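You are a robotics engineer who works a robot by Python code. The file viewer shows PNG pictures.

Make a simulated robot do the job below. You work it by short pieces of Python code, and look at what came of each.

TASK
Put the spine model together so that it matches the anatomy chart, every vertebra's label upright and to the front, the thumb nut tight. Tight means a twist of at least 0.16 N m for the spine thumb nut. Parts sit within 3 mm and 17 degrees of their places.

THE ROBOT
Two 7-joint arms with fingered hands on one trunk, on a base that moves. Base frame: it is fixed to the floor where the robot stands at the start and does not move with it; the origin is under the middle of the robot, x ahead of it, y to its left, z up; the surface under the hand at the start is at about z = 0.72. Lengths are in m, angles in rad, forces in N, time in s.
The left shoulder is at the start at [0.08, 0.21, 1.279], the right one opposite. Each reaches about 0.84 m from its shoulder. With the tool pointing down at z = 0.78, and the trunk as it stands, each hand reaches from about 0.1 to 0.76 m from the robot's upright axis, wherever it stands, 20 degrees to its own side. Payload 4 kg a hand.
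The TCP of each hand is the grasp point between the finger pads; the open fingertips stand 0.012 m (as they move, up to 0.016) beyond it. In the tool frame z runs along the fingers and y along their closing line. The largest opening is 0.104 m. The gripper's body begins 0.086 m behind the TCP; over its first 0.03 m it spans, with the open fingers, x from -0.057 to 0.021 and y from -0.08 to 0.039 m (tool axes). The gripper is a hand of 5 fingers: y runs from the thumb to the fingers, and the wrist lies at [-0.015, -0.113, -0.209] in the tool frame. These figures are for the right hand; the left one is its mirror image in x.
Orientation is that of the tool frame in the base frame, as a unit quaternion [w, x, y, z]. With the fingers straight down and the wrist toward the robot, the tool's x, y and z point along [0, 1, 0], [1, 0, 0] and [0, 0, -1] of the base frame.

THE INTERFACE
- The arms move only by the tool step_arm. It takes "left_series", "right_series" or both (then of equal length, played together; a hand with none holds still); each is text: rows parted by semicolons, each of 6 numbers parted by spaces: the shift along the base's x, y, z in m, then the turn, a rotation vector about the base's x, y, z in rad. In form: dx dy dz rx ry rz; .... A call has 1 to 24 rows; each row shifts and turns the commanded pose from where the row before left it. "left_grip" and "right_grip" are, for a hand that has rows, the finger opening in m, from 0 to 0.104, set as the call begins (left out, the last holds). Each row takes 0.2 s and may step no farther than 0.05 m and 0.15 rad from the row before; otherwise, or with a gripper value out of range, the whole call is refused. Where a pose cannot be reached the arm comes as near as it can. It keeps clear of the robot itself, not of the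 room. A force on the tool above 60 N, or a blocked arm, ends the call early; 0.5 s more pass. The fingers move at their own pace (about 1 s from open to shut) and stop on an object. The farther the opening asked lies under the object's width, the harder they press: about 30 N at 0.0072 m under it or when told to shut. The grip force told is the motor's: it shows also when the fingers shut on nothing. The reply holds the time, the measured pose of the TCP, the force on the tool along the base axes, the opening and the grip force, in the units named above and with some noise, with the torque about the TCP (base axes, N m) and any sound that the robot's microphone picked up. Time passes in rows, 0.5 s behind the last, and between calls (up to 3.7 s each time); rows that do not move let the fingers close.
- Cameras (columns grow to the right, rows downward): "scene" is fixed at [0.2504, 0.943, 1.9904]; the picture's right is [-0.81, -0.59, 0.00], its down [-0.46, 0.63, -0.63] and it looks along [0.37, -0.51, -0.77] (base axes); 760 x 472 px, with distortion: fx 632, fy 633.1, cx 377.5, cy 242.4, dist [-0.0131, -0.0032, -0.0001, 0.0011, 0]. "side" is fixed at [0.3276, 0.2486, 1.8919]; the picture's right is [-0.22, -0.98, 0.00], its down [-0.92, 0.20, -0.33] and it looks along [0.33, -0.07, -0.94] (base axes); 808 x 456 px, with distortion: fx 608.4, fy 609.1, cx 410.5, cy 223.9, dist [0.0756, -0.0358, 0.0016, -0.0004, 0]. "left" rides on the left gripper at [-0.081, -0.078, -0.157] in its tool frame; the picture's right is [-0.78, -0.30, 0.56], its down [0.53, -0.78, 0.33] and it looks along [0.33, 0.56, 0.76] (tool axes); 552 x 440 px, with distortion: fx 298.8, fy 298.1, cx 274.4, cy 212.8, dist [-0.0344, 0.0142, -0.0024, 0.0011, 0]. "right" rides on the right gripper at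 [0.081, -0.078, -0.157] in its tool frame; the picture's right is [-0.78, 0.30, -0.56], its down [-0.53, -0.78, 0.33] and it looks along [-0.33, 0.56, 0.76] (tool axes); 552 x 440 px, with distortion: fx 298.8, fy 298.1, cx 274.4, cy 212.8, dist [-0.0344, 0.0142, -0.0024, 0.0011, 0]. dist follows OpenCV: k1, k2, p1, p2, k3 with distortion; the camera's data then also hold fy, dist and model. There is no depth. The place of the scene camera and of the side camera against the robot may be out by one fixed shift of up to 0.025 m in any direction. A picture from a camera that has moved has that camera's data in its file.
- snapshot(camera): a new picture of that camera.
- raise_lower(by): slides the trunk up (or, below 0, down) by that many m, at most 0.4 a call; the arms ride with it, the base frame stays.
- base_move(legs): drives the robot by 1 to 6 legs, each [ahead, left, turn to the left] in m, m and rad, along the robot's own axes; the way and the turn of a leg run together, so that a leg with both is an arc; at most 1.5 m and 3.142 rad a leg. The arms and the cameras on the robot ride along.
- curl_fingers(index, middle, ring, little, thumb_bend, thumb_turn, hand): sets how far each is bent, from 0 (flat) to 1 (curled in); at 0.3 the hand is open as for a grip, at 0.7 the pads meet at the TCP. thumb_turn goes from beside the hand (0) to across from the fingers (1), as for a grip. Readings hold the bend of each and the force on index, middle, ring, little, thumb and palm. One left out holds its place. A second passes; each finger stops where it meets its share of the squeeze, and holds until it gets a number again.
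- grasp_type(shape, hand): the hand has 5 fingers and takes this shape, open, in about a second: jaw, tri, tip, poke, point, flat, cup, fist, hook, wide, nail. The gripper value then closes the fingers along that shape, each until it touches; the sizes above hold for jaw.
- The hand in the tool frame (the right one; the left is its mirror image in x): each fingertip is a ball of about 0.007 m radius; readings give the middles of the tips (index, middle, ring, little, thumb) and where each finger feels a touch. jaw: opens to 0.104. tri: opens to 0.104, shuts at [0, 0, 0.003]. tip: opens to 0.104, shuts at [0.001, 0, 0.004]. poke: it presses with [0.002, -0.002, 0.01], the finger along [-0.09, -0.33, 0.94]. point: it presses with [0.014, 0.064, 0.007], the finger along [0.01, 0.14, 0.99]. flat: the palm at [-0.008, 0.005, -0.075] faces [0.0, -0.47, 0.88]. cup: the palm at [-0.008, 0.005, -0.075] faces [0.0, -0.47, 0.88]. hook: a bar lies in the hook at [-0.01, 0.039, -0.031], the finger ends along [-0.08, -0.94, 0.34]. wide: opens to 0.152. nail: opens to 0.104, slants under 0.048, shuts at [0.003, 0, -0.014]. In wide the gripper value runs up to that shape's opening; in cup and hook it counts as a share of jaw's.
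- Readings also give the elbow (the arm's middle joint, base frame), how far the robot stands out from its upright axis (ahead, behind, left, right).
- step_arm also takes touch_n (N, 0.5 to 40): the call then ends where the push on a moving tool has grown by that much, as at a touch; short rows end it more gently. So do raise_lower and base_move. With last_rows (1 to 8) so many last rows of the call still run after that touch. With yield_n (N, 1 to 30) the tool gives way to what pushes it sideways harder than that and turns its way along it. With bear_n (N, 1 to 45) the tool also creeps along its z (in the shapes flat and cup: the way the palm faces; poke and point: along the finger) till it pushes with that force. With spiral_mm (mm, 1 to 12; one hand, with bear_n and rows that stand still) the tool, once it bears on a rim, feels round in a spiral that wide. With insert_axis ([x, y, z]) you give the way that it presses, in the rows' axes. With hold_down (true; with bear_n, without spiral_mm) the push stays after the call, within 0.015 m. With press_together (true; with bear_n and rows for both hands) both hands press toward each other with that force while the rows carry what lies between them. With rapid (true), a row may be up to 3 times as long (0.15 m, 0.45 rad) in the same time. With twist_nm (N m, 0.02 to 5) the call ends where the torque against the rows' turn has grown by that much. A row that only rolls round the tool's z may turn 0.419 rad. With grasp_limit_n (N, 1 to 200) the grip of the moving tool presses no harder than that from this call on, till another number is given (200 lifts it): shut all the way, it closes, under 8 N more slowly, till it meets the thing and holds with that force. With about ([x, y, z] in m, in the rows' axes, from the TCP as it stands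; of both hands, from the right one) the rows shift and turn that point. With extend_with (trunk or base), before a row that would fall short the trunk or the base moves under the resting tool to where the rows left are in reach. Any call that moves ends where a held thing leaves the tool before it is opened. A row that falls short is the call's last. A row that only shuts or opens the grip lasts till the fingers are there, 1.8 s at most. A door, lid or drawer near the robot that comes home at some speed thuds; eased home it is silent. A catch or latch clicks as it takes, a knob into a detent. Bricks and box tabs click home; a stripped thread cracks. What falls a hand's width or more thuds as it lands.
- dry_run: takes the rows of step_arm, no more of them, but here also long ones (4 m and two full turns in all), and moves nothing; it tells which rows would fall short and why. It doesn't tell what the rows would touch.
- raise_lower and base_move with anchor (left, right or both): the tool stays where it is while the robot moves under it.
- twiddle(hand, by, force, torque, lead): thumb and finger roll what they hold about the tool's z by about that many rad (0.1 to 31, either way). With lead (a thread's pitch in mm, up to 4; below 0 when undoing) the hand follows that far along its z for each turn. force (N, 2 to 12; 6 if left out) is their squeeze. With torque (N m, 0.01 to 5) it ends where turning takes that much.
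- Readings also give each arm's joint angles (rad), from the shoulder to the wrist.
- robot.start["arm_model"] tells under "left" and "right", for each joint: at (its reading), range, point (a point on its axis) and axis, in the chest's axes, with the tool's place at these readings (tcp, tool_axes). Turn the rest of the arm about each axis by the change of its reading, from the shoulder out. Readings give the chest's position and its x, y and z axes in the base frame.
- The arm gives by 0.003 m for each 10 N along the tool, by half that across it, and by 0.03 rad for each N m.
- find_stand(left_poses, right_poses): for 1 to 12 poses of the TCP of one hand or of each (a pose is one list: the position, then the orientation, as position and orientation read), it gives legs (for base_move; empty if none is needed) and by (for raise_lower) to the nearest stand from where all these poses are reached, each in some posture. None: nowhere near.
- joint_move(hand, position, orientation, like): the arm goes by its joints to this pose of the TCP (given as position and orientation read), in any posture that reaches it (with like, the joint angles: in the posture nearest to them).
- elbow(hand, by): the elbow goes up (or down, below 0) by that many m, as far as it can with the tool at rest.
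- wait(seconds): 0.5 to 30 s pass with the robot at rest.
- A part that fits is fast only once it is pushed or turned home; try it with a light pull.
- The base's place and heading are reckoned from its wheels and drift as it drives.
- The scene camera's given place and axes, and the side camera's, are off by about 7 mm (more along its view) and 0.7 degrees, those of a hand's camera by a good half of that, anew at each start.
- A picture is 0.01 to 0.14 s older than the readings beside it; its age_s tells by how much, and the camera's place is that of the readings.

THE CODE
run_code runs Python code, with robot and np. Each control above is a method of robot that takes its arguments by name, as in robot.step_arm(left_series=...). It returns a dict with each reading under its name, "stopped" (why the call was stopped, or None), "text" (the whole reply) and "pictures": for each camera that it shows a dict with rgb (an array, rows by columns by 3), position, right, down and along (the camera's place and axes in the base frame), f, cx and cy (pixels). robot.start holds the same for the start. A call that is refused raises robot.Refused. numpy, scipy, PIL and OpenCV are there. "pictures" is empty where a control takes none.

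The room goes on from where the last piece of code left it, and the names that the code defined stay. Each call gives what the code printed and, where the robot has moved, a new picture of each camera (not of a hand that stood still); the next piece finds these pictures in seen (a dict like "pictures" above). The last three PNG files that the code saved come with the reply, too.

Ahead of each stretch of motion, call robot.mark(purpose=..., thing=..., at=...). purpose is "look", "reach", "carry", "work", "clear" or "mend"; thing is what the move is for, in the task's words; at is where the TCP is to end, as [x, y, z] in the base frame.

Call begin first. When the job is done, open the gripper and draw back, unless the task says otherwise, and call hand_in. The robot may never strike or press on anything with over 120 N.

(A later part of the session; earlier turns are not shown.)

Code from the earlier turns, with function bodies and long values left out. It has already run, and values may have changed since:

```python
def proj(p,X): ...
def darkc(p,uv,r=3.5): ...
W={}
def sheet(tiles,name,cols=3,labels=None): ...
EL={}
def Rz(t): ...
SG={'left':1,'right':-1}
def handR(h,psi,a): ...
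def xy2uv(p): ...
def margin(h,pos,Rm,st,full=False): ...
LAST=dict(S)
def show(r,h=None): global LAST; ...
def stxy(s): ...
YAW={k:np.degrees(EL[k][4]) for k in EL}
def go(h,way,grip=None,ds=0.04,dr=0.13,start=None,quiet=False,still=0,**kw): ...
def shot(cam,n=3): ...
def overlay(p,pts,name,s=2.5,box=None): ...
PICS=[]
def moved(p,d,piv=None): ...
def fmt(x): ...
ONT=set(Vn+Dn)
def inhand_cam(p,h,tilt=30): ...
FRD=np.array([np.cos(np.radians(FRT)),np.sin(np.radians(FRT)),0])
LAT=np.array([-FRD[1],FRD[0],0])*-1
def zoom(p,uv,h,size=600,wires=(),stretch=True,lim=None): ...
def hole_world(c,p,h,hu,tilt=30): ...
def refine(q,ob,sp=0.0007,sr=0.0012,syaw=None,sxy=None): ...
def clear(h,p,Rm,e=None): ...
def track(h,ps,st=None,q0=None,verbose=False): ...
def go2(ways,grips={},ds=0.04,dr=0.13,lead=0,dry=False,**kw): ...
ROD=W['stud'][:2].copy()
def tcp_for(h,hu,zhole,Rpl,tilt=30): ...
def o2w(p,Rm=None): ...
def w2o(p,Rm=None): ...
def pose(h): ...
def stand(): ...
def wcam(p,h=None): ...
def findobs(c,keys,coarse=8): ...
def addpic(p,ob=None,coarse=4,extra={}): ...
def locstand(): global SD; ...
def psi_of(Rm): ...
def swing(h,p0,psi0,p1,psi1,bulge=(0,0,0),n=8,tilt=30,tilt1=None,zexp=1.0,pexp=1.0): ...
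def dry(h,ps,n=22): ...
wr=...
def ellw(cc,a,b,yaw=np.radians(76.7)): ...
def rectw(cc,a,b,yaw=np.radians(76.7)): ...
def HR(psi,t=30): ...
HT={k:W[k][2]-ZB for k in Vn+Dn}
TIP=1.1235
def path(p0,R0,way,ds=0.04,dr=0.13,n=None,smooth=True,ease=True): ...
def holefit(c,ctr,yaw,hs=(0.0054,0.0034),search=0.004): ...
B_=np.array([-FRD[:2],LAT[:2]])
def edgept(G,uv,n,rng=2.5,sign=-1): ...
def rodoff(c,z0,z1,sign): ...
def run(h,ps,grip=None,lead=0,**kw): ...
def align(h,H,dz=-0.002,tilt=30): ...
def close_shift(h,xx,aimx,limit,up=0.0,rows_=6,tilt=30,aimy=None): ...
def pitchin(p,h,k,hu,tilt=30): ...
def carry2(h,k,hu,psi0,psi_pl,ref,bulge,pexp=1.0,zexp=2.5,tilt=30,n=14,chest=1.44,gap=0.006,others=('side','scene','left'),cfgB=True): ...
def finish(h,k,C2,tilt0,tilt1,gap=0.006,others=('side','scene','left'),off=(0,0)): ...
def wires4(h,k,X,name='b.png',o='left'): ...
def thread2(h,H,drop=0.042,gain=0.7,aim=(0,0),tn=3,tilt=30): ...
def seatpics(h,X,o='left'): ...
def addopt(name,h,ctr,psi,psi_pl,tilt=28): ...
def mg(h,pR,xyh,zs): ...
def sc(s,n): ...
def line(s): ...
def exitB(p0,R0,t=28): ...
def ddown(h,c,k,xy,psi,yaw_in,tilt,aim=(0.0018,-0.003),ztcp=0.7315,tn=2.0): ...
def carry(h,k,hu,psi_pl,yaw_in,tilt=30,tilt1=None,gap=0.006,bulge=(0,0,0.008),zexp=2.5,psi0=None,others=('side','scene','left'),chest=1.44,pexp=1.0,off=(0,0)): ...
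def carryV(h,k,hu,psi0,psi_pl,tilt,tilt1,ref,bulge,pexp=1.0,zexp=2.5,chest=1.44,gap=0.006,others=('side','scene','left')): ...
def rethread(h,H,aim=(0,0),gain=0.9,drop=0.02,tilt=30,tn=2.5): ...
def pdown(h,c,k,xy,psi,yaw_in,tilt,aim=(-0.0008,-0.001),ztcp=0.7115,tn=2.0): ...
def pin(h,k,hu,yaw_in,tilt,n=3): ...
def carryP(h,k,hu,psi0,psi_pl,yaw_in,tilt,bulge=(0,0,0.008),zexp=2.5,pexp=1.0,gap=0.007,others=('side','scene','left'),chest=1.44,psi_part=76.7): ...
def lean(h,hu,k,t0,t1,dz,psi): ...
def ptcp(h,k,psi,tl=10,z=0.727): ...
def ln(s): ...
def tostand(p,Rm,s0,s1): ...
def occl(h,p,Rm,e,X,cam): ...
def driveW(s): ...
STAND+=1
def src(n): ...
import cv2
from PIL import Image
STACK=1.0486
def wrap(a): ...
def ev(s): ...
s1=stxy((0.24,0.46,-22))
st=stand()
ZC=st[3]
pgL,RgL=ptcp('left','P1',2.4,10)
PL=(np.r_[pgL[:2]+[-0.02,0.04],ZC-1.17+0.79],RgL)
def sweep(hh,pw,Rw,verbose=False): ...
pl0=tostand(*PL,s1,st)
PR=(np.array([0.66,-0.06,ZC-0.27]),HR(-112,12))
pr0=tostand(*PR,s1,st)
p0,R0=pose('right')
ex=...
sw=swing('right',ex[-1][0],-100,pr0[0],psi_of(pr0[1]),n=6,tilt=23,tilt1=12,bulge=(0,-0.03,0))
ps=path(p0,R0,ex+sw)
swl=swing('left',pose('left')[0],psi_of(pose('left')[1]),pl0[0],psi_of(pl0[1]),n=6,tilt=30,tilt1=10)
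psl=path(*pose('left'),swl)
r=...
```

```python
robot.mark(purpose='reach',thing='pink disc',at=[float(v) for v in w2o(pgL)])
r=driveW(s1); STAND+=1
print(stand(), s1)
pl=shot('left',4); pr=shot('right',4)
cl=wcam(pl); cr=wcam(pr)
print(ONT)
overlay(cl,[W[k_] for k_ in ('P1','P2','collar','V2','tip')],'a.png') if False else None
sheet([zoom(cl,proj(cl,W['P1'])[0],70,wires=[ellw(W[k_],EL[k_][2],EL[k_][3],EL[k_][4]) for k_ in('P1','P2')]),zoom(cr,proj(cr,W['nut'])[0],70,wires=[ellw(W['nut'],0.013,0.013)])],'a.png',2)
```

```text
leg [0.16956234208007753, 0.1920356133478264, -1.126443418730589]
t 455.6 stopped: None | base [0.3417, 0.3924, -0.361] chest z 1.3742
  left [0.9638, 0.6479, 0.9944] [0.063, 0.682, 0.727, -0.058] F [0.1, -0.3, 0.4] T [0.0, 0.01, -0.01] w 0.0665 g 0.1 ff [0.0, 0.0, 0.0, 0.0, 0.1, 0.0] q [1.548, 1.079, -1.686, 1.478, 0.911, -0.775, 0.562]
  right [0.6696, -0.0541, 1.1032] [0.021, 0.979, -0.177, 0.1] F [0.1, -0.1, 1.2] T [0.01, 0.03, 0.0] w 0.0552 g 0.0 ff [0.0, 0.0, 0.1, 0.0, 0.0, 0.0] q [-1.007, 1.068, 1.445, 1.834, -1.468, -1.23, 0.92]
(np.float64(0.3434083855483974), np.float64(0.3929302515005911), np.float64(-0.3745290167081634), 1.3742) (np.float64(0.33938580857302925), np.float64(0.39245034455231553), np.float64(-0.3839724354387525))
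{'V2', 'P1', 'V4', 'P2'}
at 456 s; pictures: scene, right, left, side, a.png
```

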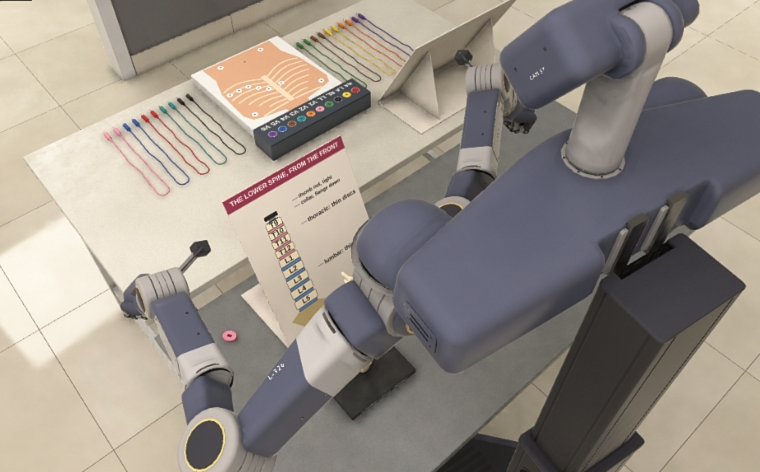

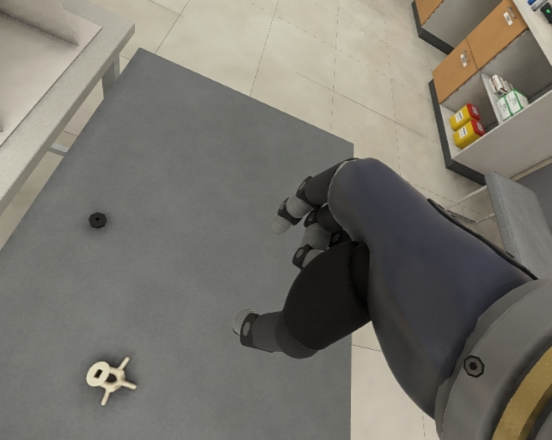

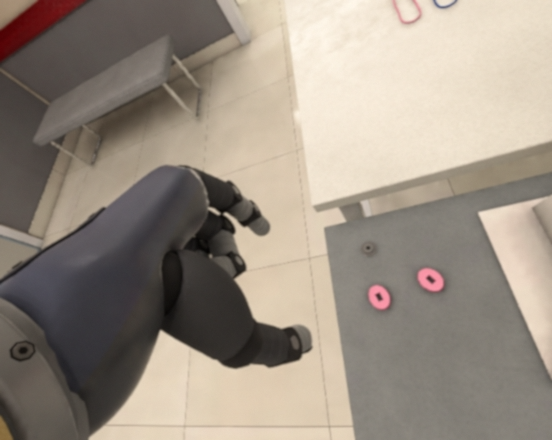

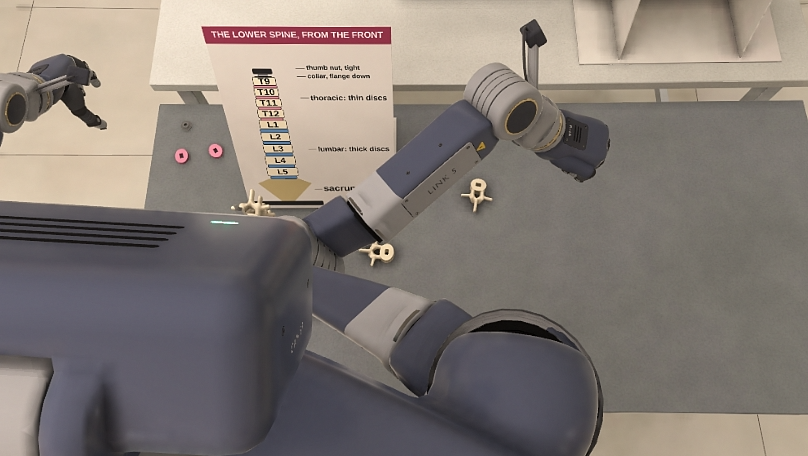

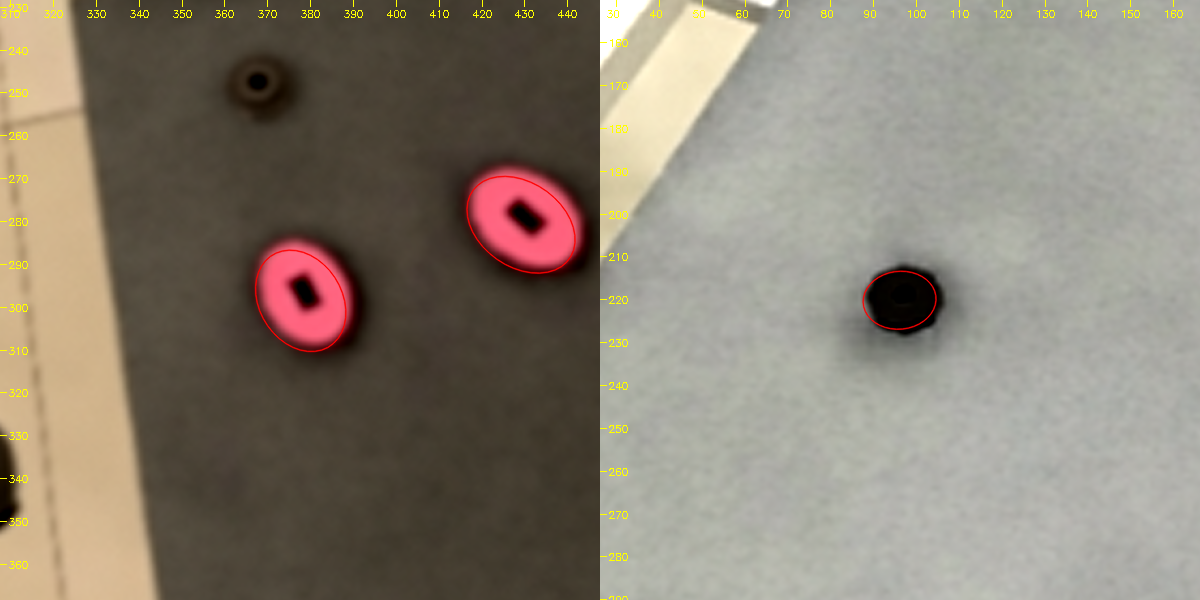

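```python
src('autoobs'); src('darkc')
uvc=darkc(cl,(367.8,247.6),2.5); print(uvc, proj(cl,W['collar']))
print(addpic(pl,coarse=12,extra={'collar':(np.array(uvc),0.5)})); print(addpic(pr,coarse=12))
c=locstand(); print(stand())
cl=wcam(pl); cr=wcam(pr)
for k_ in ('P1','P2','collar'): print(k_,proj(cl,W[k_])[0],PICS[-2]['obs'].get(k_))
for k_ in ('V4','nut'): print(k_,proj(cr,W[k_])[0],PICS[-1]['obs'].get(k_))
print(o2w(LAST['left_elbow']),o2w(LAST['right_elbow']))
```

```text
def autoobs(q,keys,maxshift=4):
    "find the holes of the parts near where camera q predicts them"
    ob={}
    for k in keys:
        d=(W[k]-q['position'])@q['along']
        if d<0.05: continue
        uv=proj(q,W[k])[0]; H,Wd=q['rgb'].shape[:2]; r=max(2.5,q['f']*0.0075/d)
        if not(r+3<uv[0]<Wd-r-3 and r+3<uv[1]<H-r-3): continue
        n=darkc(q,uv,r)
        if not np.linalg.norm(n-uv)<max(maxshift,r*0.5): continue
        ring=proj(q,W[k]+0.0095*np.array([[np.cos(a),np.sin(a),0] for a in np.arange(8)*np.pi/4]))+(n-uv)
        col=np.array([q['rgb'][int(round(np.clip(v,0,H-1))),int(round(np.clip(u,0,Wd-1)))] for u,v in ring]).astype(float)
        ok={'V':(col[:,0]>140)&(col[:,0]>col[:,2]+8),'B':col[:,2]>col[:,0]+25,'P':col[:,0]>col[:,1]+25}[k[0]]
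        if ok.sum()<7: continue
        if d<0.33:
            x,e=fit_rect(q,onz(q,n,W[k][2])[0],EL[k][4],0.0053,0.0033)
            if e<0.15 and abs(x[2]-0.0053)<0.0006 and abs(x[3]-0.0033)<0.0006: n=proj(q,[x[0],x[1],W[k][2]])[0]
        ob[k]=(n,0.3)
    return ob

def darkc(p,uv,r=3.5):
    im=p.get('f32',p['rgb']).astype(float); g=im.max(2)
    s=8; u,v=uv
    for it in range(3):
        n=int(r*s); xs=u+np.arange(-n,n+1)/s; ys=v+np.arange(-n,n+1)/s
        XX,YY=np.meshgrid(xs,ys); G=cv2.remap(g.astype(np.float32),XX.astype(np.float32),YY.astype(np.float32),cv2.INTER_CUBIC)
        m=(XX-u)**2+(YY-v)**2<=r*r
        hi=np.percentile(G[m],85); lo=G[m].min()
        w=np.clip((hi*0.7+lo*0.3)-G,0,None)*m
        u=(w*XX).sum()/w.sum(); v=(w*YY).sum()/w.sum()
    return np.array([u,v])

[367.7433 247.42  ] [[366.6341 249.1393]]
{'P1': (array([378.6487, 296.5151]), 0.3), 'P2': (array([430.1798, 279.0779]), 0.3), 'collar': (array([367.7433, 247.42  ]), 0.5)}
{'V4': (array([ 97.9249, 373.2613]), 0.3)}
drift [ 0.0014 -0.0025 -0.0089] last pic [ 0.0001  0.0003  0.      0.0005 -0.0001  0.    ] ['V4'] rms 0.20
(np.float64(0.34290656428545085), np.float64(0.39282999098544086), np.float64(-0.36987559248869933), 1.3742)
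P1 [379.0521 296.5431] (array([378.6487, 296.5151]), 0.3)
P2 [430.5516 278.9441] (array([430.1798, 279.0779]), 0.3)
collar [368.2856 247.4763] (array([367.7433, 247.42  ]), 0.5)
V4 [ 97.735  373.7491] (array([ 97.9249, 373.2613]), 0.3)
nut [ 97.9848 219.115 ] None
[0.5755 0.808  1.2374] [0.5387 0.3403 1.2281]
at 456 s; pictures: none, as the robot has not moved
```

```python
h='left'; k='P1'; psi=2.4; print(EL[k],HT[k])
pg,Rg=ptcp(h,k,psi,10)
dz=1.21-LAST['chest position'][2]
for hh in('left','right'):
    p,Rm=pose(hh); print(hh,np.min([clear(hh,p+[0,0,z],Rm,o2w(LAST[hh+'_elbow'])+[0,0,z]) for z in np.linspace(0,dz,6)],0))
r=robot.grasp_type(shape='nail',hand=h); show(r,h)
r=robot.raise_lower(by=float(dz)); show(r,h)
if not r['stopped']:
    print(track(h,path(*pose(h),[(np.r_[pg[:2],0.752],Rg),(pg,Rg)])[1:]))
    r=go(h,[(np.r_[pg[:2],0.765],Rg),(np.r_[pg[:2],0.752],Rg)],grip=0.045,ds=0.018)
    p_=shot(h,5); c=wcam(p_); ob=findobs(c,ONT,6); c,d=refine(c,ob); print(d,list(ob))
    x,s_,e=holefit(c,W[k],np.radians(YAW[k])); print(fmt(x),s_,e,W[k])
    sheet([zoom(c,proj(c,[x[0],x[1],W[k][2]])[0],45,wires=[ellw([x[0],x[1],W[k][2]],EL[k][2],EL[k][3],x[4])]),zoom(c,proj(c,W['collar'])[0],25)],'a.png',2)
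```

```text
[0.9895 0.6068 0.0167 0.0132 0.0426] 0.006853717950724203
left [0.2426 0.1264 0.1102]
right [0.098  0.2165 0.2188]
t 456.5 stopped: None | base [0.3418, 0.3924, -0.361] chest z 1.3741
  left [0.9628, 0.6488, 0.9966] [0.063, 0.682, 0.727, -0.058] F [-0.3, -0.2, -0.9] T [-0.02, 0.0, 0.01] w 0.0919 g 0.0 ff [0.1, 0.0, 0.0, 0.0, 0.0, 0.1] q [1.548, 1.079, -1.686, 1.478, 0.911, -0.777, 0.562]
t 459.1 stopped: None | base [0.3418, 0.3924, -0.361] chest z 1.2102
  left [0.9626, 0.648, 0.8322] [0.063, 0.682, 0.727, -0.058] F [0.7, 1.3, 0.4] T [0.01, 0.0, -0.02] w 0.0918 g 0.0 ff [0.1, 0.1, 0.1, 0.0, 0.0, 0.0] q [1.546, 1.079, -1.684, 1.477, 0.911, -0.777, 0.562]
('margin 0.35 jump 0.11', array([ 1.29,  0.91, -1.76,  1.1 ,  0.78, -0.51,  0.64]), 'rod,chart,table', array([ 0.232,  0.057, -0.007]))
t 461.2 stopped: None | base [0.3418, 0.3924, -0.361] chest z 1.2102
  left [0.9875, 0.6048, 0.7513] [0.062, 0.685, 0.723, -0.06] F [0.0, -0.8, 0.1] T [0.0, 0.0, 0.02] w 0.0445 g 0.1 ff [0.0, 0.0, 0.1, 0.0, 0.1, 0.1] q [1.351, 0.925, -1.691, 1.234, 0.761, -0.635, 0.62]
[-0.0004 -0.0007 -0.001  -0.0006  0.0004  0.0001] ['P1', 'P2']
(0.9901 0.5996) 11.0 x 7.0 yaw 3.4 101.54644 0.03781070172651879 [0.9899 0.5994 0.7249]
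at 461 s; pictures: scene, right, left, side, a.png
```

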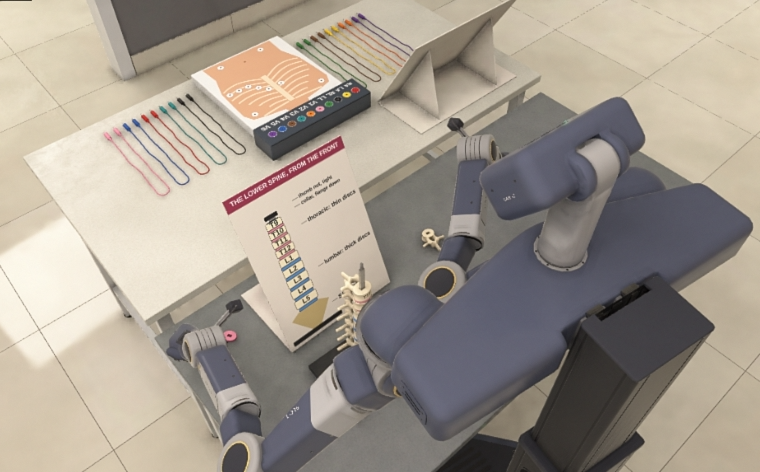

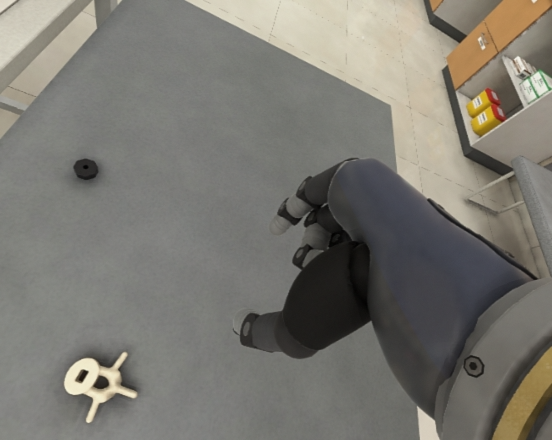

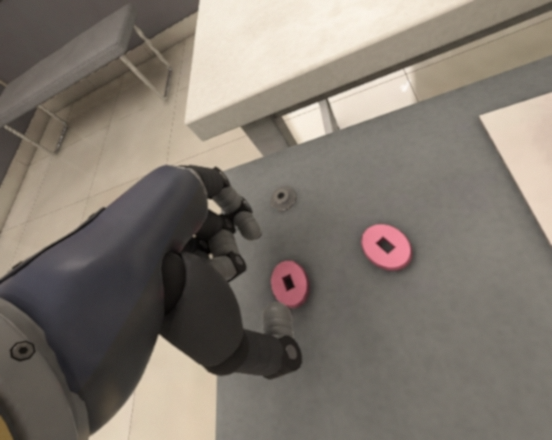

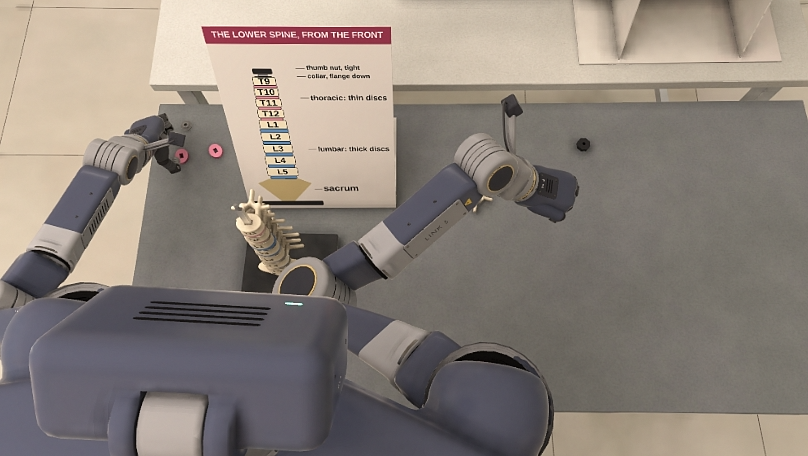

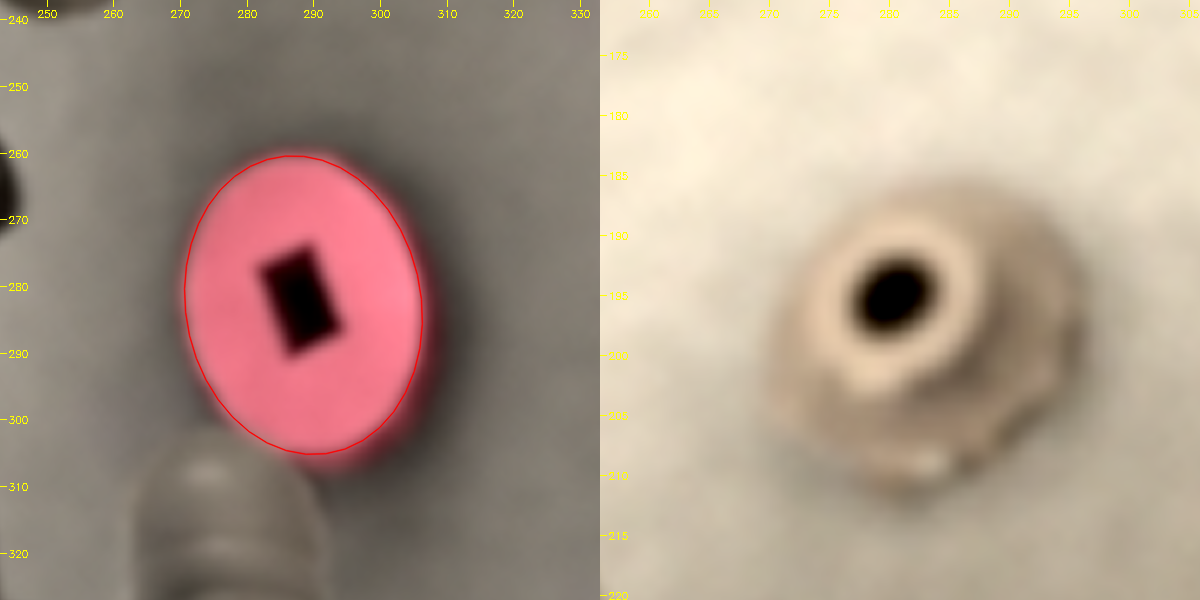

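```python
COLPICS=[(c,'hoverP1')]
r,pa_,xx,zt=pdown(h,c,k,x[:2],2.8,90,10,aim=(-0.0011,-0.001))
```

```text
t 464.4 stopped: None | base [0.3418, 0.3923, -0.362] chest z 1.2105
  left [0.9879, 0.6041, 0.714] [0.066, 0.685, 0.723, -0.062] F [-0.3, -0.3, 1.7] T [0.01, 0.03, 0.01] w 0.0452 g 0.1 ff [0.1, 0.0, 0.0, 0.0, 0.9, 0.0] q [1.307, 0.867, -1.688, 1.108, 0.773, -0.538, 0.565]
   left_touch [None, None, None, None, [0.0017, -0.0253, -0.0059]]
   a touch in row 11; it went on from row 12 
target [0.9918 0.5992 0.7125] at [0.991  0.5988 0.714 ] [-0.0009, 0.029, -0.0143] [-0.001, -0.0303, -0.0149]
in hand (-0.0015 -0.0019) 10.6 x 6.6 yaw 90.7 zt 0.010853717950724207
at 464 s; pictures: scene, left, side, a.png
```

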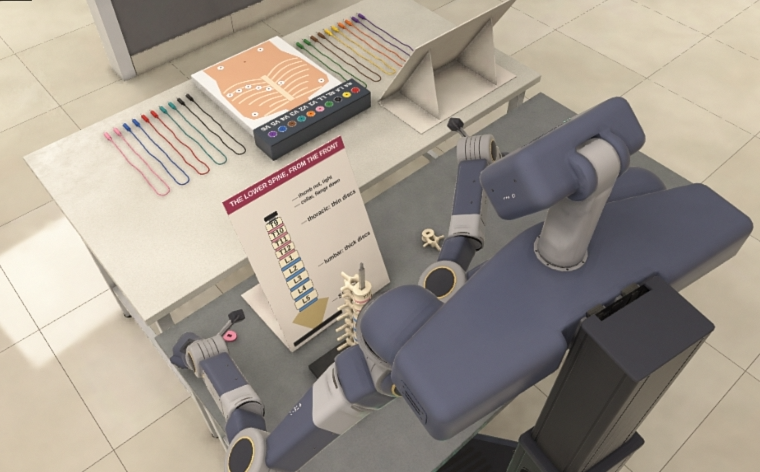

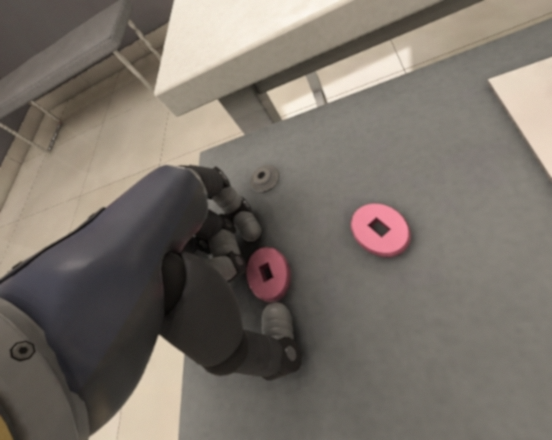

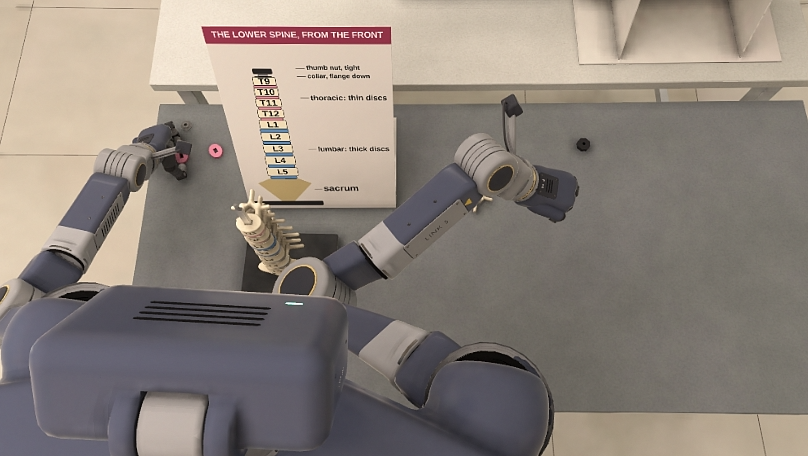

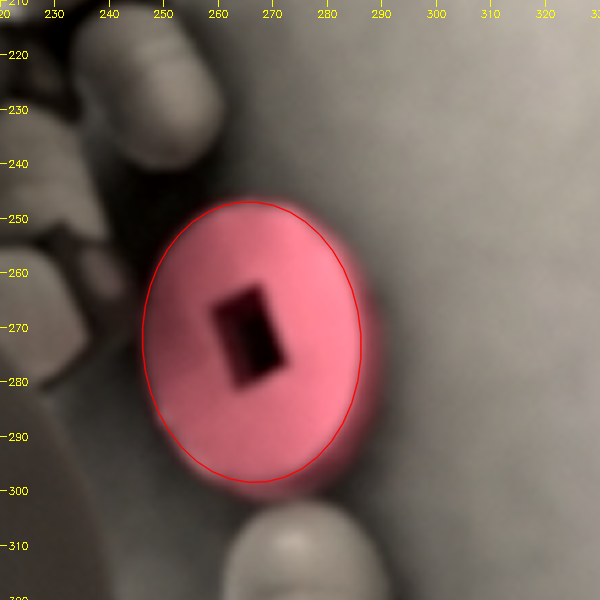

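```python
COLPICS.append((wcam(pa_),'downP1'))
r=robot.step_arm(left_series='0 0 0 0 0 0',left_grip=0.0,grasp_limit_n=5,bear_n=3); show(r,h)
p_c=pose(h)[0]; zt=W[k][2]-p_c[2]
robot.mark(purpose='carry',thing='pink disc',at=[float(v) for v in w2o([ROD[0],ROD[1],1.047])])
r=robot.step_arm(left_series='0 0 0.008 0 0 0;0 0 0.008 0 0 0'); show(r,h)
hu=np.array([xx[0],xx[1],zt]); x1,t1=pin(h,k,hu,90,10); print(zt)
sheet([t1],'a.png',1)
st=stand(); st2=(*st[:3],1.44); pa,Ra=pose(h); pa2=pa+[0,0,1.44-st[3]]
pb=tcp_for(h,hu,TIP+0.007+HT[k],handR(h,-103.3,10),10)
print([clear(h,pa+[0,0,z],Ra,o2w(LAST['left_elbow'])+[0,0,z]).round(3) for z in (0,0.1,0.2,0.23)])
for b in [(0,0,0.008),(-0.0,0.04,0.008)]:
    ps=path(pa2,Ra,swing(h,pa2,2.8,pb,-103.3,n=10,zexp=2.5,bulge=b,tilt=10)); print(b,len(ps),track(h,ps[1:-3],st=st2), track(h,ps[1:],st=st2,verbose=b[1]==0)[:2])
```

```text
t 466.1 stopped: None | base [0.3417, 0.3924, -0.361] chest z 1.2105
  left [0.9896, 0.6046, 0.7131] [0.066, 0.685, 0.723, -0.062] F [-1.1, -0.1, 2.5] T [-0.01, 0.07, 0.01] w 0.0293 g 4.9 ff [6.0, 0.1, 0.0, 0.0, 8.1, 0.1] q [1.304, 0.866, -1.686, 1.101, 0.777, -0.534, 0.562]
   left_touch [[-0.0032, 0.0161, -0.0133], None, None, None, [-0.0016, -0.0206, -0.0111]]
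t 466.9 stopped: None | base [0.3418, 0.3923, -0.362] chest z 1.2105
  left [0.9897, 0.6036, 0.7279] [0.067, 0.685, 0.723, -0.061] F [0.4, 1.0, -0.5] T [-0.02, 0.02, 0.01] w 0.0288 g 4.8 ff [4.9, 0.0, 0.1, 0.0, 4.6, 0.1] q [1.326, 0.88, -1.677, 1.157, 0.763, -0.576, 0.576]
   left_touch [[-0.0025, 0.0164, -0.0128], None, None, None, [-0.0021, -0.0178, -0.0121]]
in hand (-0.0000 -0.0010) 10.8 x 6.5 yaw 91.6 score 46
0.011753717950724218
[array([0.229, 0.059, 0.008]), array([0.229, 0.079, 0.108]), array([0.231, 0.11 , 0.208]), array([0.235, 0.12 , 0.238])]
[0.988 0.592 0.966] [ 1.33  0.91 -1.71  1.19  0.79 -0.58  0.57] [0.61 0.77 1.26] [0.232 0.125 0.246]
[0.978 0.577 0.983] [ 1.35  0.93 -1.72  1.27  0.84 -0.62  0.5 ] [0.61 0.77 1.26] [0.219 0.117 0.263]
[0.961 0.556 1.009] [ 1.38  0.97 -1.73  1.38  0.92 -0.67  0.4 ] [0.61 0.78 1.27] [0.2   0.088 0.289]
[0.943 0.535 1.033] [ 1.4   1.   -1.73  1.48  1.   -0.73  0.29] [0.61 0.79 1.28] [0.185 0.062 0.313]
[0.924 0.515 1.053] [ 1.41  1.02 -1.72  1.56  1.08 -0.77  0.18] [0.61 0.79 1.29] [0.174 0.049 0.333]
[0.903 0.497 1.07 ] [ 1.42  1.05 -1.72  1.63  1.16 -0.82  0.09] [0.61 0.8  1.29] [0.166 0.054 0.351]
[0.881 0.481 1.086] [ 1.42  1.07 -1.71  1.69  1.23 -0.87 -0.01] [0.61 0.8  1.3 ] [0.161 0.074 0.366]
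[0.858 0.466 1.098] [ 1.42  1.08 -1.71  1.75  1.3  -0.91 -0.1 ] [0.61 0.8  1.3 ] [0.156 0.099 0.378]
[0.834 0.453 1.108] [ 1.41  1.09 -1.7   1.8   1.36 -0.95 -0.19] [0.61 0.8  1.3 ] [0.134 0.124 0.388]
[0.81  0.442 1.116] [ 1.4   1.1  -1.7   1.84  1.42 -0.99 -0.27] [0.61 0.8  1.31] [0.113 0.149 0.396]
[0.786 0.433 1.121] [ 1.4   1.11 -1.71  1.88  1.47 -1.03 -0.35] [0.62 0.8  1.31] [0.093 0.172 0.402]
[0.762 0.426 1.125] [ 1.38  1.11 -1.71  1.92  1.51 -1.07 -0.43] [0.62 0.8  1.31] [0.075 0.192 0.405]
[0.739 0.421 1.127] [ 1.37  1.11 -1.72  1.95  1.55 -1.11 -0.51] [0.62 0.8  1.31] [0.058 0.213 0.407]
[0.716 0.418 1.128] [ 1.36  1.11 -1.74  1.98  1.58 -1.15 -0.59] [0.63 0.8  1.31] [0.042 0.233 0.408]
[0.694 0.416 1.127] [ 1.34  1.11 -1.76  2.    1.6  -1.19 -0.66] [0.63 0.79 1.31] [0.029 0.253 0.407]
[0.68  0.416 1.126] [ 1.33  1.11 -1.77  2.02  1.61 -1.21 -0.71] [0.63 0.79 1.31] [0.025 0.264 0.406]
[0.675 0.416 1.126] [ 1.32  1.11 -1.77  2.02  1.62 -1.22 -0.72] [0.63 0.79 1.31] [0.023 0.269 0.406]
(0, 0, 0.008) 18 ('margin 0.45 jump 0.11', array([ 1.36,  1.11, -1.74,  1.98,  1.58, -1.15, -0.59]), 'rod,chart,table', array([0.042, 0.049, 0.246])) ('margin 0.45 jump 0.11', array([ 1.32,  1.11, -1.77,  2.02,  1.62, -1.22, -0.72]))
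(-0.0, 0.04, 0.008) 18 ('margin 0.35 jump 0.14', array([ 1.41,  1.17, -1.77,  1.98,  1.64, -1.12, -0.65]), 'rod,chart,table', array([0.033, 0.076, 0.246])) ('margin 0.35 jump 0.14', array([ 1.31,  1.16, -1.8 ,  2.02,  1.66, -1.16, -0.73]))
at 467 s; pictures: scene, left, side, a.png
```

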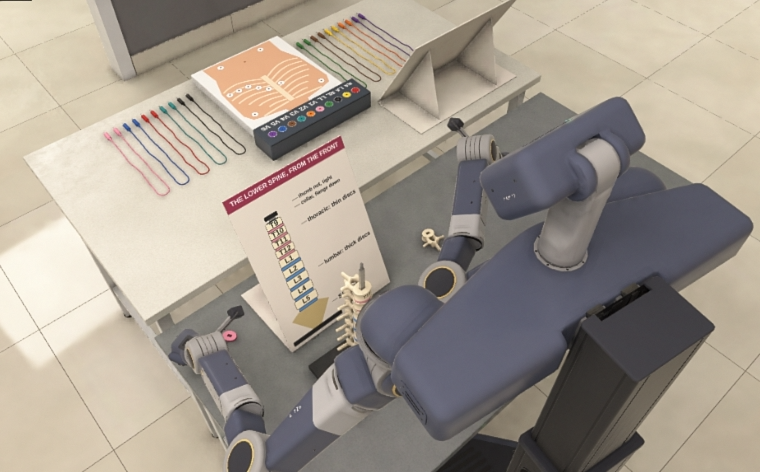

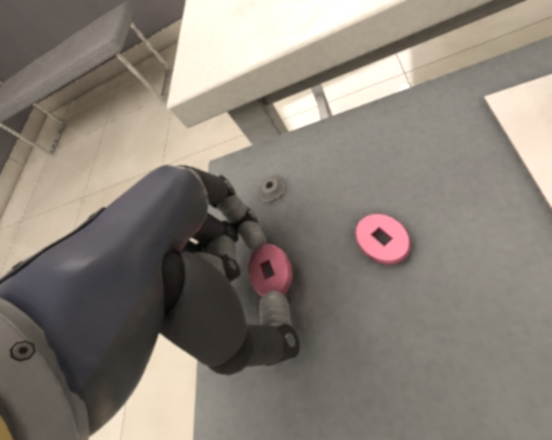

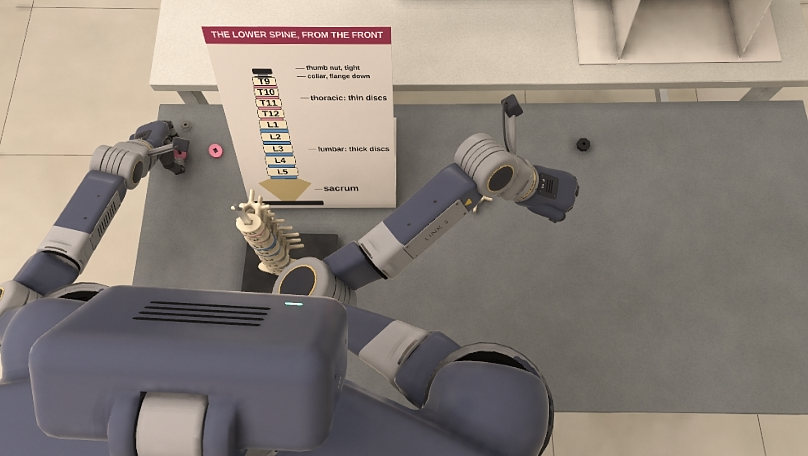

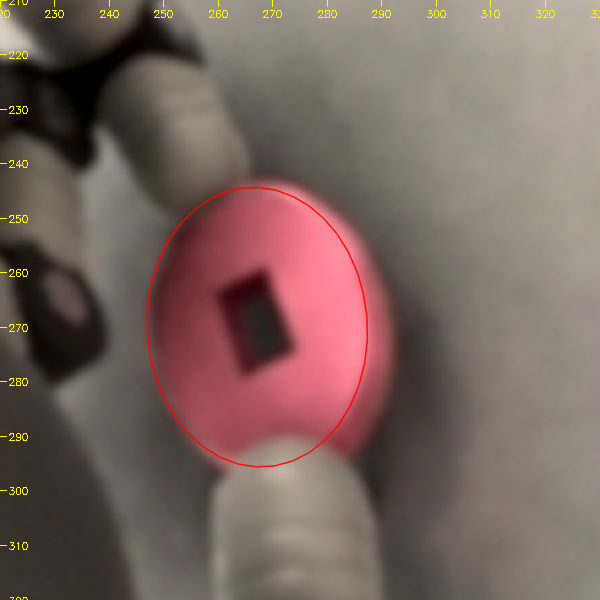

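```python
hu=np.r_[x1[:2],0.0105]
r=robot.raise_lower(by=float(1.44-LAST['chest position'][2])); show(r,h)
x,t=pin(h,k,hu,90,10,2); sheet([t],'b.png',1)
if np.linalg.norm(x[:2]-hu[:2])<0.002:
    hu=np.r_[x[:2],hu[2]]; ONT.discard(k); psp=-103.3-(np.degrees(x[4])-90)
    pa,Ra=pose(h); Rp=handR(h,psp,10); pb=tcp_for(h,hu,TIP+0.007+HT[k],Rp,10); pm=pb-FRD*0.032+[0,0,0.003]
    r=go(h,swing(h,pa,2.8,pm,psp,n=10,zexp=2.5,bulge=(0,0.025,0.008),tilt=10),ds=0.04,dr=0.13)
    p_=shot(h,6); c=wcam(p_); ob=findobs(c,ONT,4); print(ob); x,t=pin(h,k,hu,90,10,2)
    sheet([zoom(c,proj(c,[*ROD,1.1])[0],40),zoom(c,proj(c,[*ROD,1.1])[0],40,wires=wr+[ellw([*ROD,STACK],EL['V3'][2],EL['V3'][3])]),t],'a.png',3)
```

```text
t 470.3 stopped: None | base [0.3418, 0.3924, -0.361] chest z 1.4386
  left [0.9885, 0.6029, 0.9559] [0.066, 0.685, 0.723, -0.062] F [0.2, 0.5, 0.0] T [0.0, -0.04, -0.05] w 0.0288 g 4.7 ff [4.9, 0.1, 0.0, 0.0, 4.6, 0.1] q [1.326, 0.883, -1.684, 1.155, 0.768, -0.572, 0.579]
   left_touch [[-0.0029, 0.0163, -0.0131], None, None, None, [-0.0016, -0.0181, -0.0122]]
in hand (0.0000 -0.0008) 11.7 x 7.5 yaw 91.7 score 65
t 474.2 stopped: None | base [0.3418, 0.3924, -0.361] chest z 1.4407
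  left [0.7066, 0.4125, 1.1315] [-0.01, 0.988, -0.126, -0.086] F [0.5, 0.2, 0.2] T [0.02, 0.0, 0.01] w 0.0285 g 5.3 ff [4.5, 0.0, 0.1, 0.0, 4.8, 0.0] q [1.22, 1.208, -1.74, 1.909, 1.751, -1.182, -0.805]
   left_touch [[-0.0031, 0.0158, -0.0108], None, None, None, [-0.004, -0.0177, -0.0089]]
{'V2': (array([315.0304, 247.2001]), 0.3)}
in hand (0.0008 -0.0015) 11.7 x 7.1 yaw 95.5 score 56
at 474 s; pictures: scene, right, left, side, b.png, a.png
```

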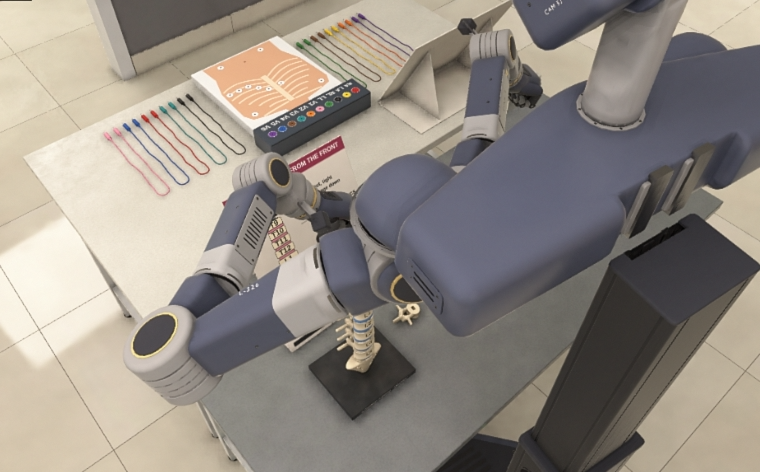

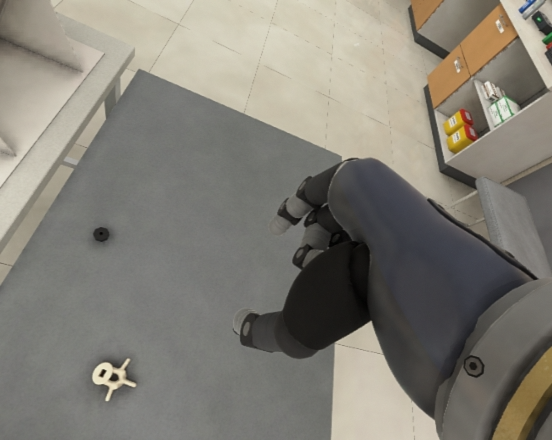

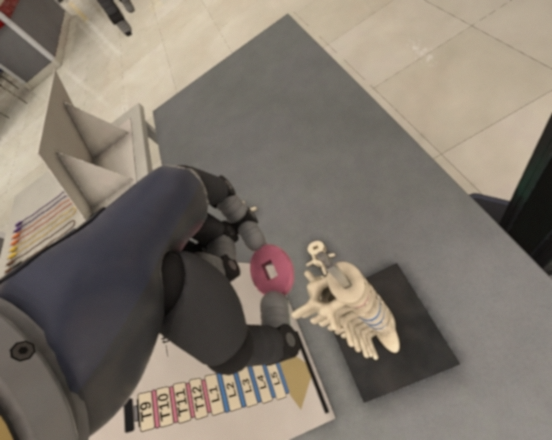

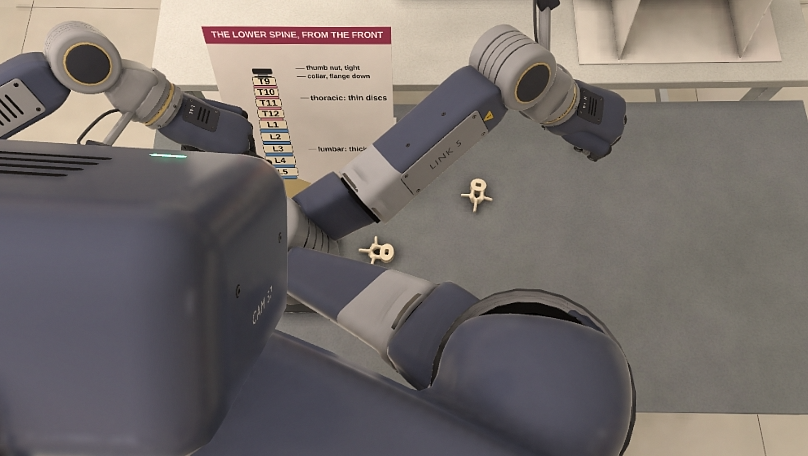

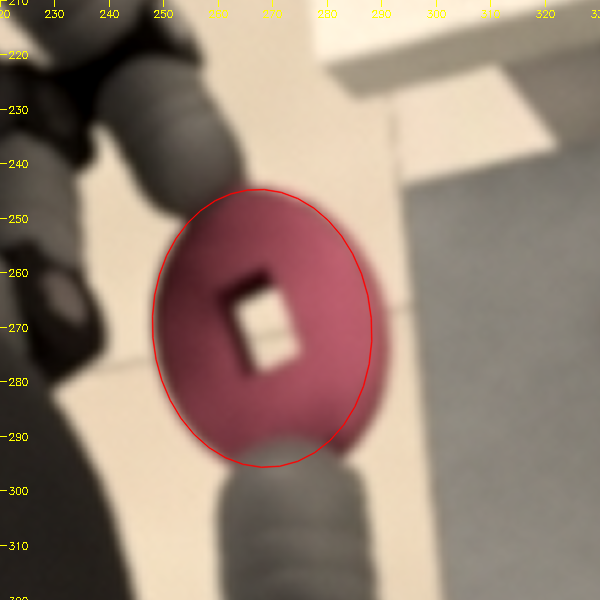

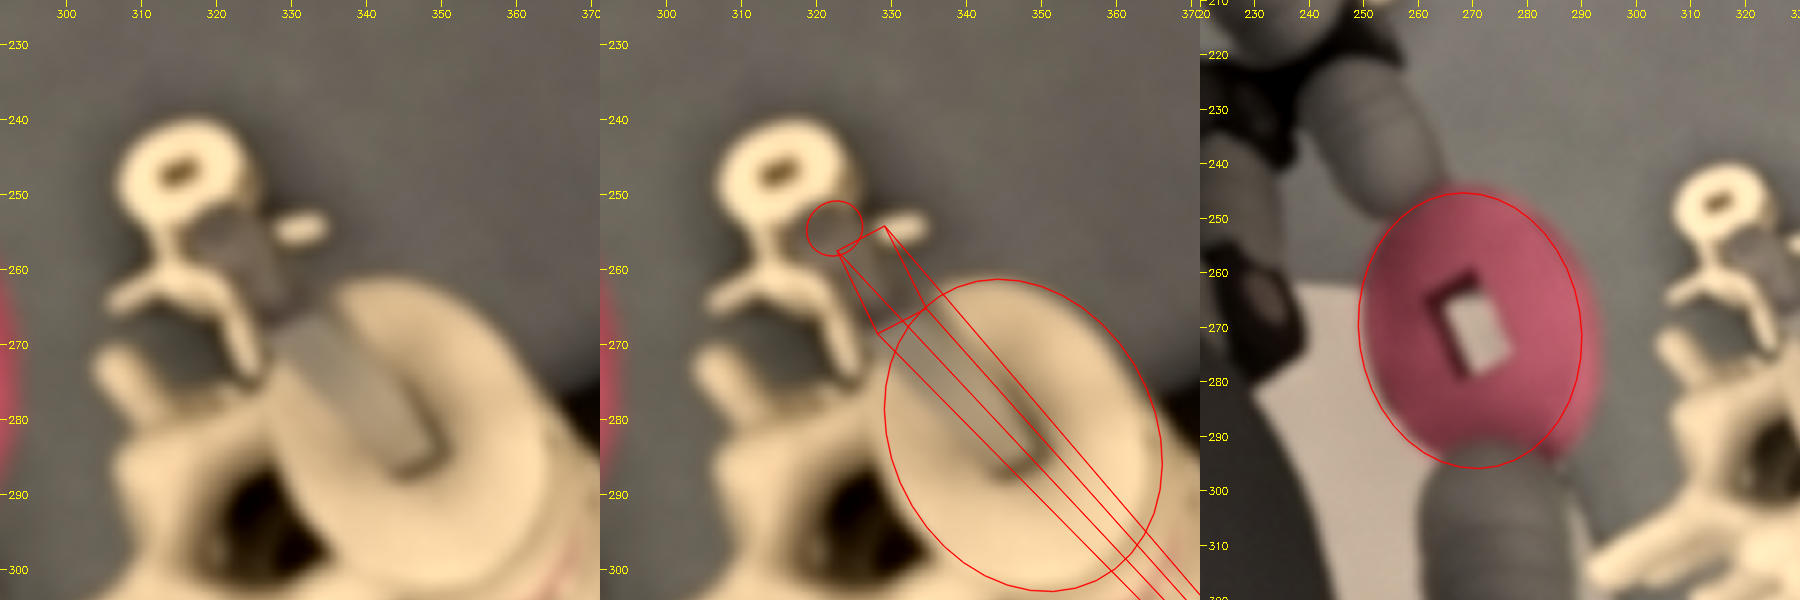

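```python
im=p_['rgb']; sub=im[244:296,308:360]; g=np.clip((sub.astype(float)-60)*2.2,0,255).astype(np.uint8)
big=cv2.resize(g,None,fx=16,fy=16,interpolation=cv2.INTER_CUBIC); big2=big.copy()
print('V2 pred',proj(c,W['V2']),ob)
for w_ in wr+[rectw([*ROD,STACK],0.0045,0.0025)]:
    uv=(proj(c,w_)-[308,244]+0.5)*16; cv2.polylines(big2,[uv.astype(np.int32)],False,(255,0,0),1)
Image.fromarray(np.hstack([big,big2])).save('a.png')
print(proj(c,[*ROD,TIP]))
```

```text
V2 pred [[316.0414 247.3043]] {'V2': (array([315.0304, 247.2001]), 0.3)}
[[321.5601 253.6143]]
at 474 s; pictures: a.png
```

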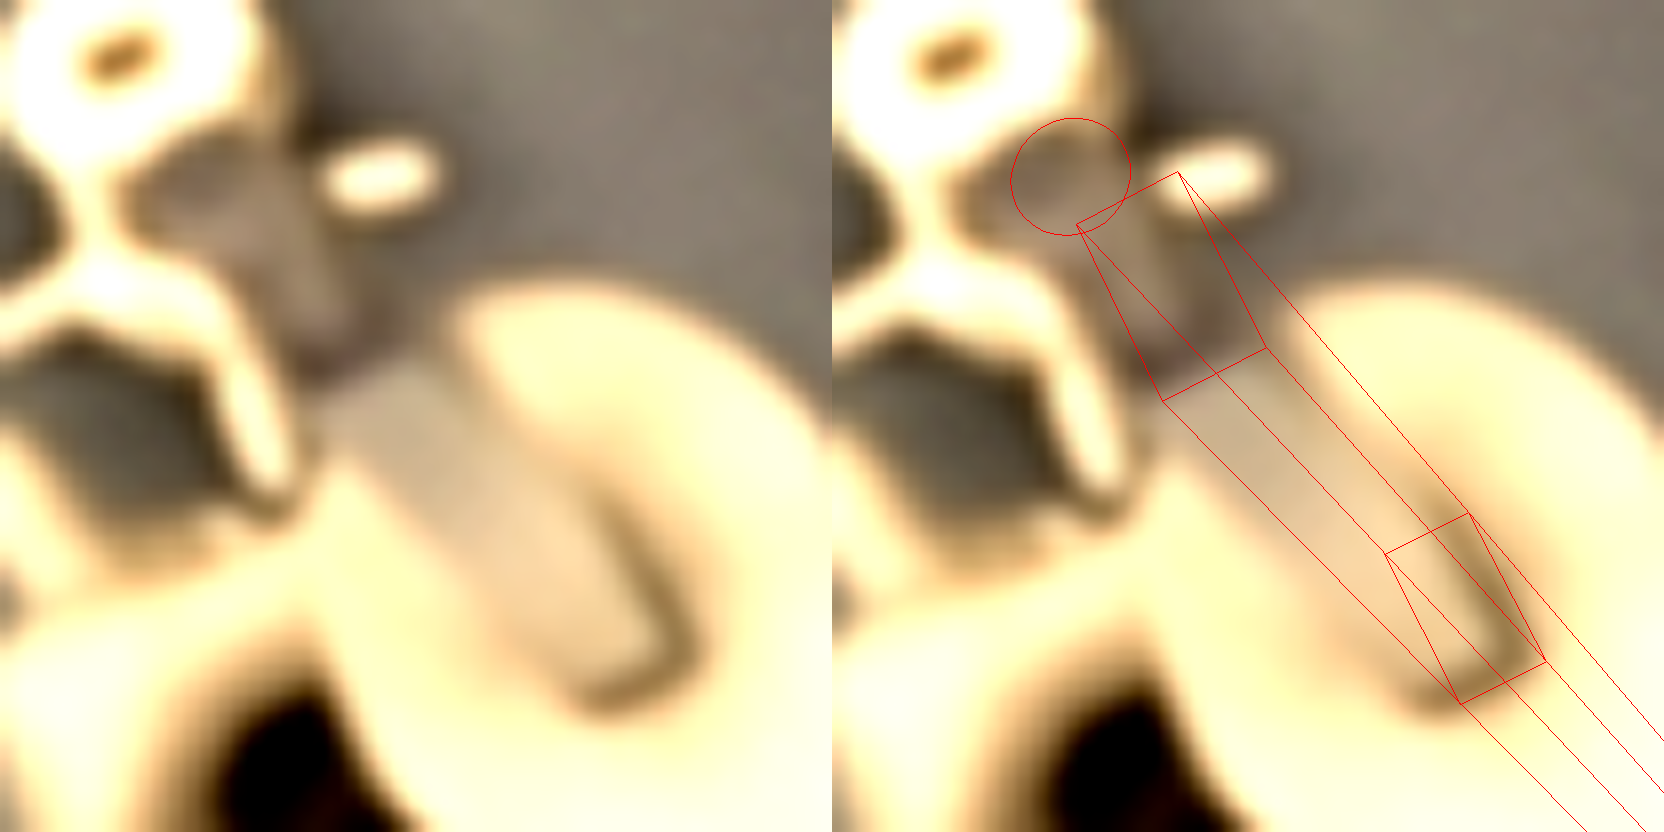

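```python
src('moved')
ob2=dict(ob); ob2['tip']=(proj(c,W['tip'])[0]+[-1.7,0.3],0.35); ob2['shoulder']=(proj(c,W['shoulder'])[0]+[-1.35,0.1],0.3)
c2,DC=refine(c,ob2,sp=0.0012,sxy=0.002); print(DC, B_@DC[:2]*1000)
def hole5(h,k,hu,yaw,tilt,dc,n=4,name='a.png',psi_part=76.7,half=50):
    p_=shot(h,n); c=moved(wcam(p_),dc); q,Ru=inhand_cam(p_,h,tilt); x,s_,e=holefit(q,hu,np.radians(yaw)); hu2=np.r_[x[:2],hu[2]]; hw,Rw=hole_world(c,p_,h,hu2,tilt)
    yw=(psi_of(Rw)+np.degrees(x[4])-90-psi_part+90)%180-90; off=B_@(hw[:2]-ROD)*1000
    print('in hand',fmt(x),'e%.2f'%e,'| back,left',off.round(1),'z %.4f yaw off %.1f'%(hw[2],yw))
    w2=wr+[rectw([*ROD,hw[2]],0.0054,0.0034),rectw([*ROD,STACK],0.0045,0.0025)]; uv=proj(c,hw)[0]+[8*SG[h],12]
    sheet([zoom(c,uv,half),zoom(c,uv,half,wires=w2)],name,2)
    return dict(X=hw,off=off,hu=hu2,yaw=yw,hand=hw,yaw_in=np.degrees(x[4]),c=c)
H=hole5(h,k,np.r_[x[:2],0.0098],94,10,DC)
p,Rm=pose(h); d=FRD*H['off'][0]/1000-LAT*H['off'][1]/1000
r=go(h,[(p+d+[0,0,TIP+0.005+HT[k]-H['X'][2]],Rz(-np.radians(H['yaw']*0.7))@Rm)],ds=0.012)
H=hole5(h,k,H['hu'],H['yaw_in'],10,DC)
```

```text
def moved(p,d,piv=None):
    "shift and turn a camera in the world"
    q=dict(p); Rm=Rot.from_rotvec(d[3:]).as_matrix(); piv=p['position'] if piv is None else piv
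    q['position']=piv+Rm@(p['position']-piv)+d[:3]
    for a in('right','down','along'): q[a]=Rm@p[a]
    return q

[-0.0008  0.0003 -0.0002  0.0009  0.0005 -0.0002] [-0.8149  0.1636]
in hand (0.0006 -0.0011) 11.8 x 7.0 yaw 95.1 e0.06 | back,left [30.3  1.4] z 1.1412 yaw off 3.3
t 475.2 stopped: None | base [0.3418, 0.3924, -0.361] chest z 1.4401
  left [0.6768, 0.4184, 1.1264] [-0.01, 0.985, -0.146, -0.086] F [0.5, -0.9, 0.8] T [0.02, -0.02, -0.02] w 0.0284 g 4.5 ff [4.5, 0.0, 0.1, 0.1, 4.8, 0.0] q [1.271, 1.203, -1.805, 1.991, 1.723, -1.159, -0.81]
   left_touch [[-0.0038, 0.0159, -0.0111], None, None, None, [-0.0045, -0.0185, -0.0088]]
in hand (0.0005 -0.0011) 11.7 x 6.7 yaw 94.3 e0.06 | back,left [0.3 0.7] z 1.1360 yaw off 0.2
at 475 s; pictures: scene, left, side, a.png
```

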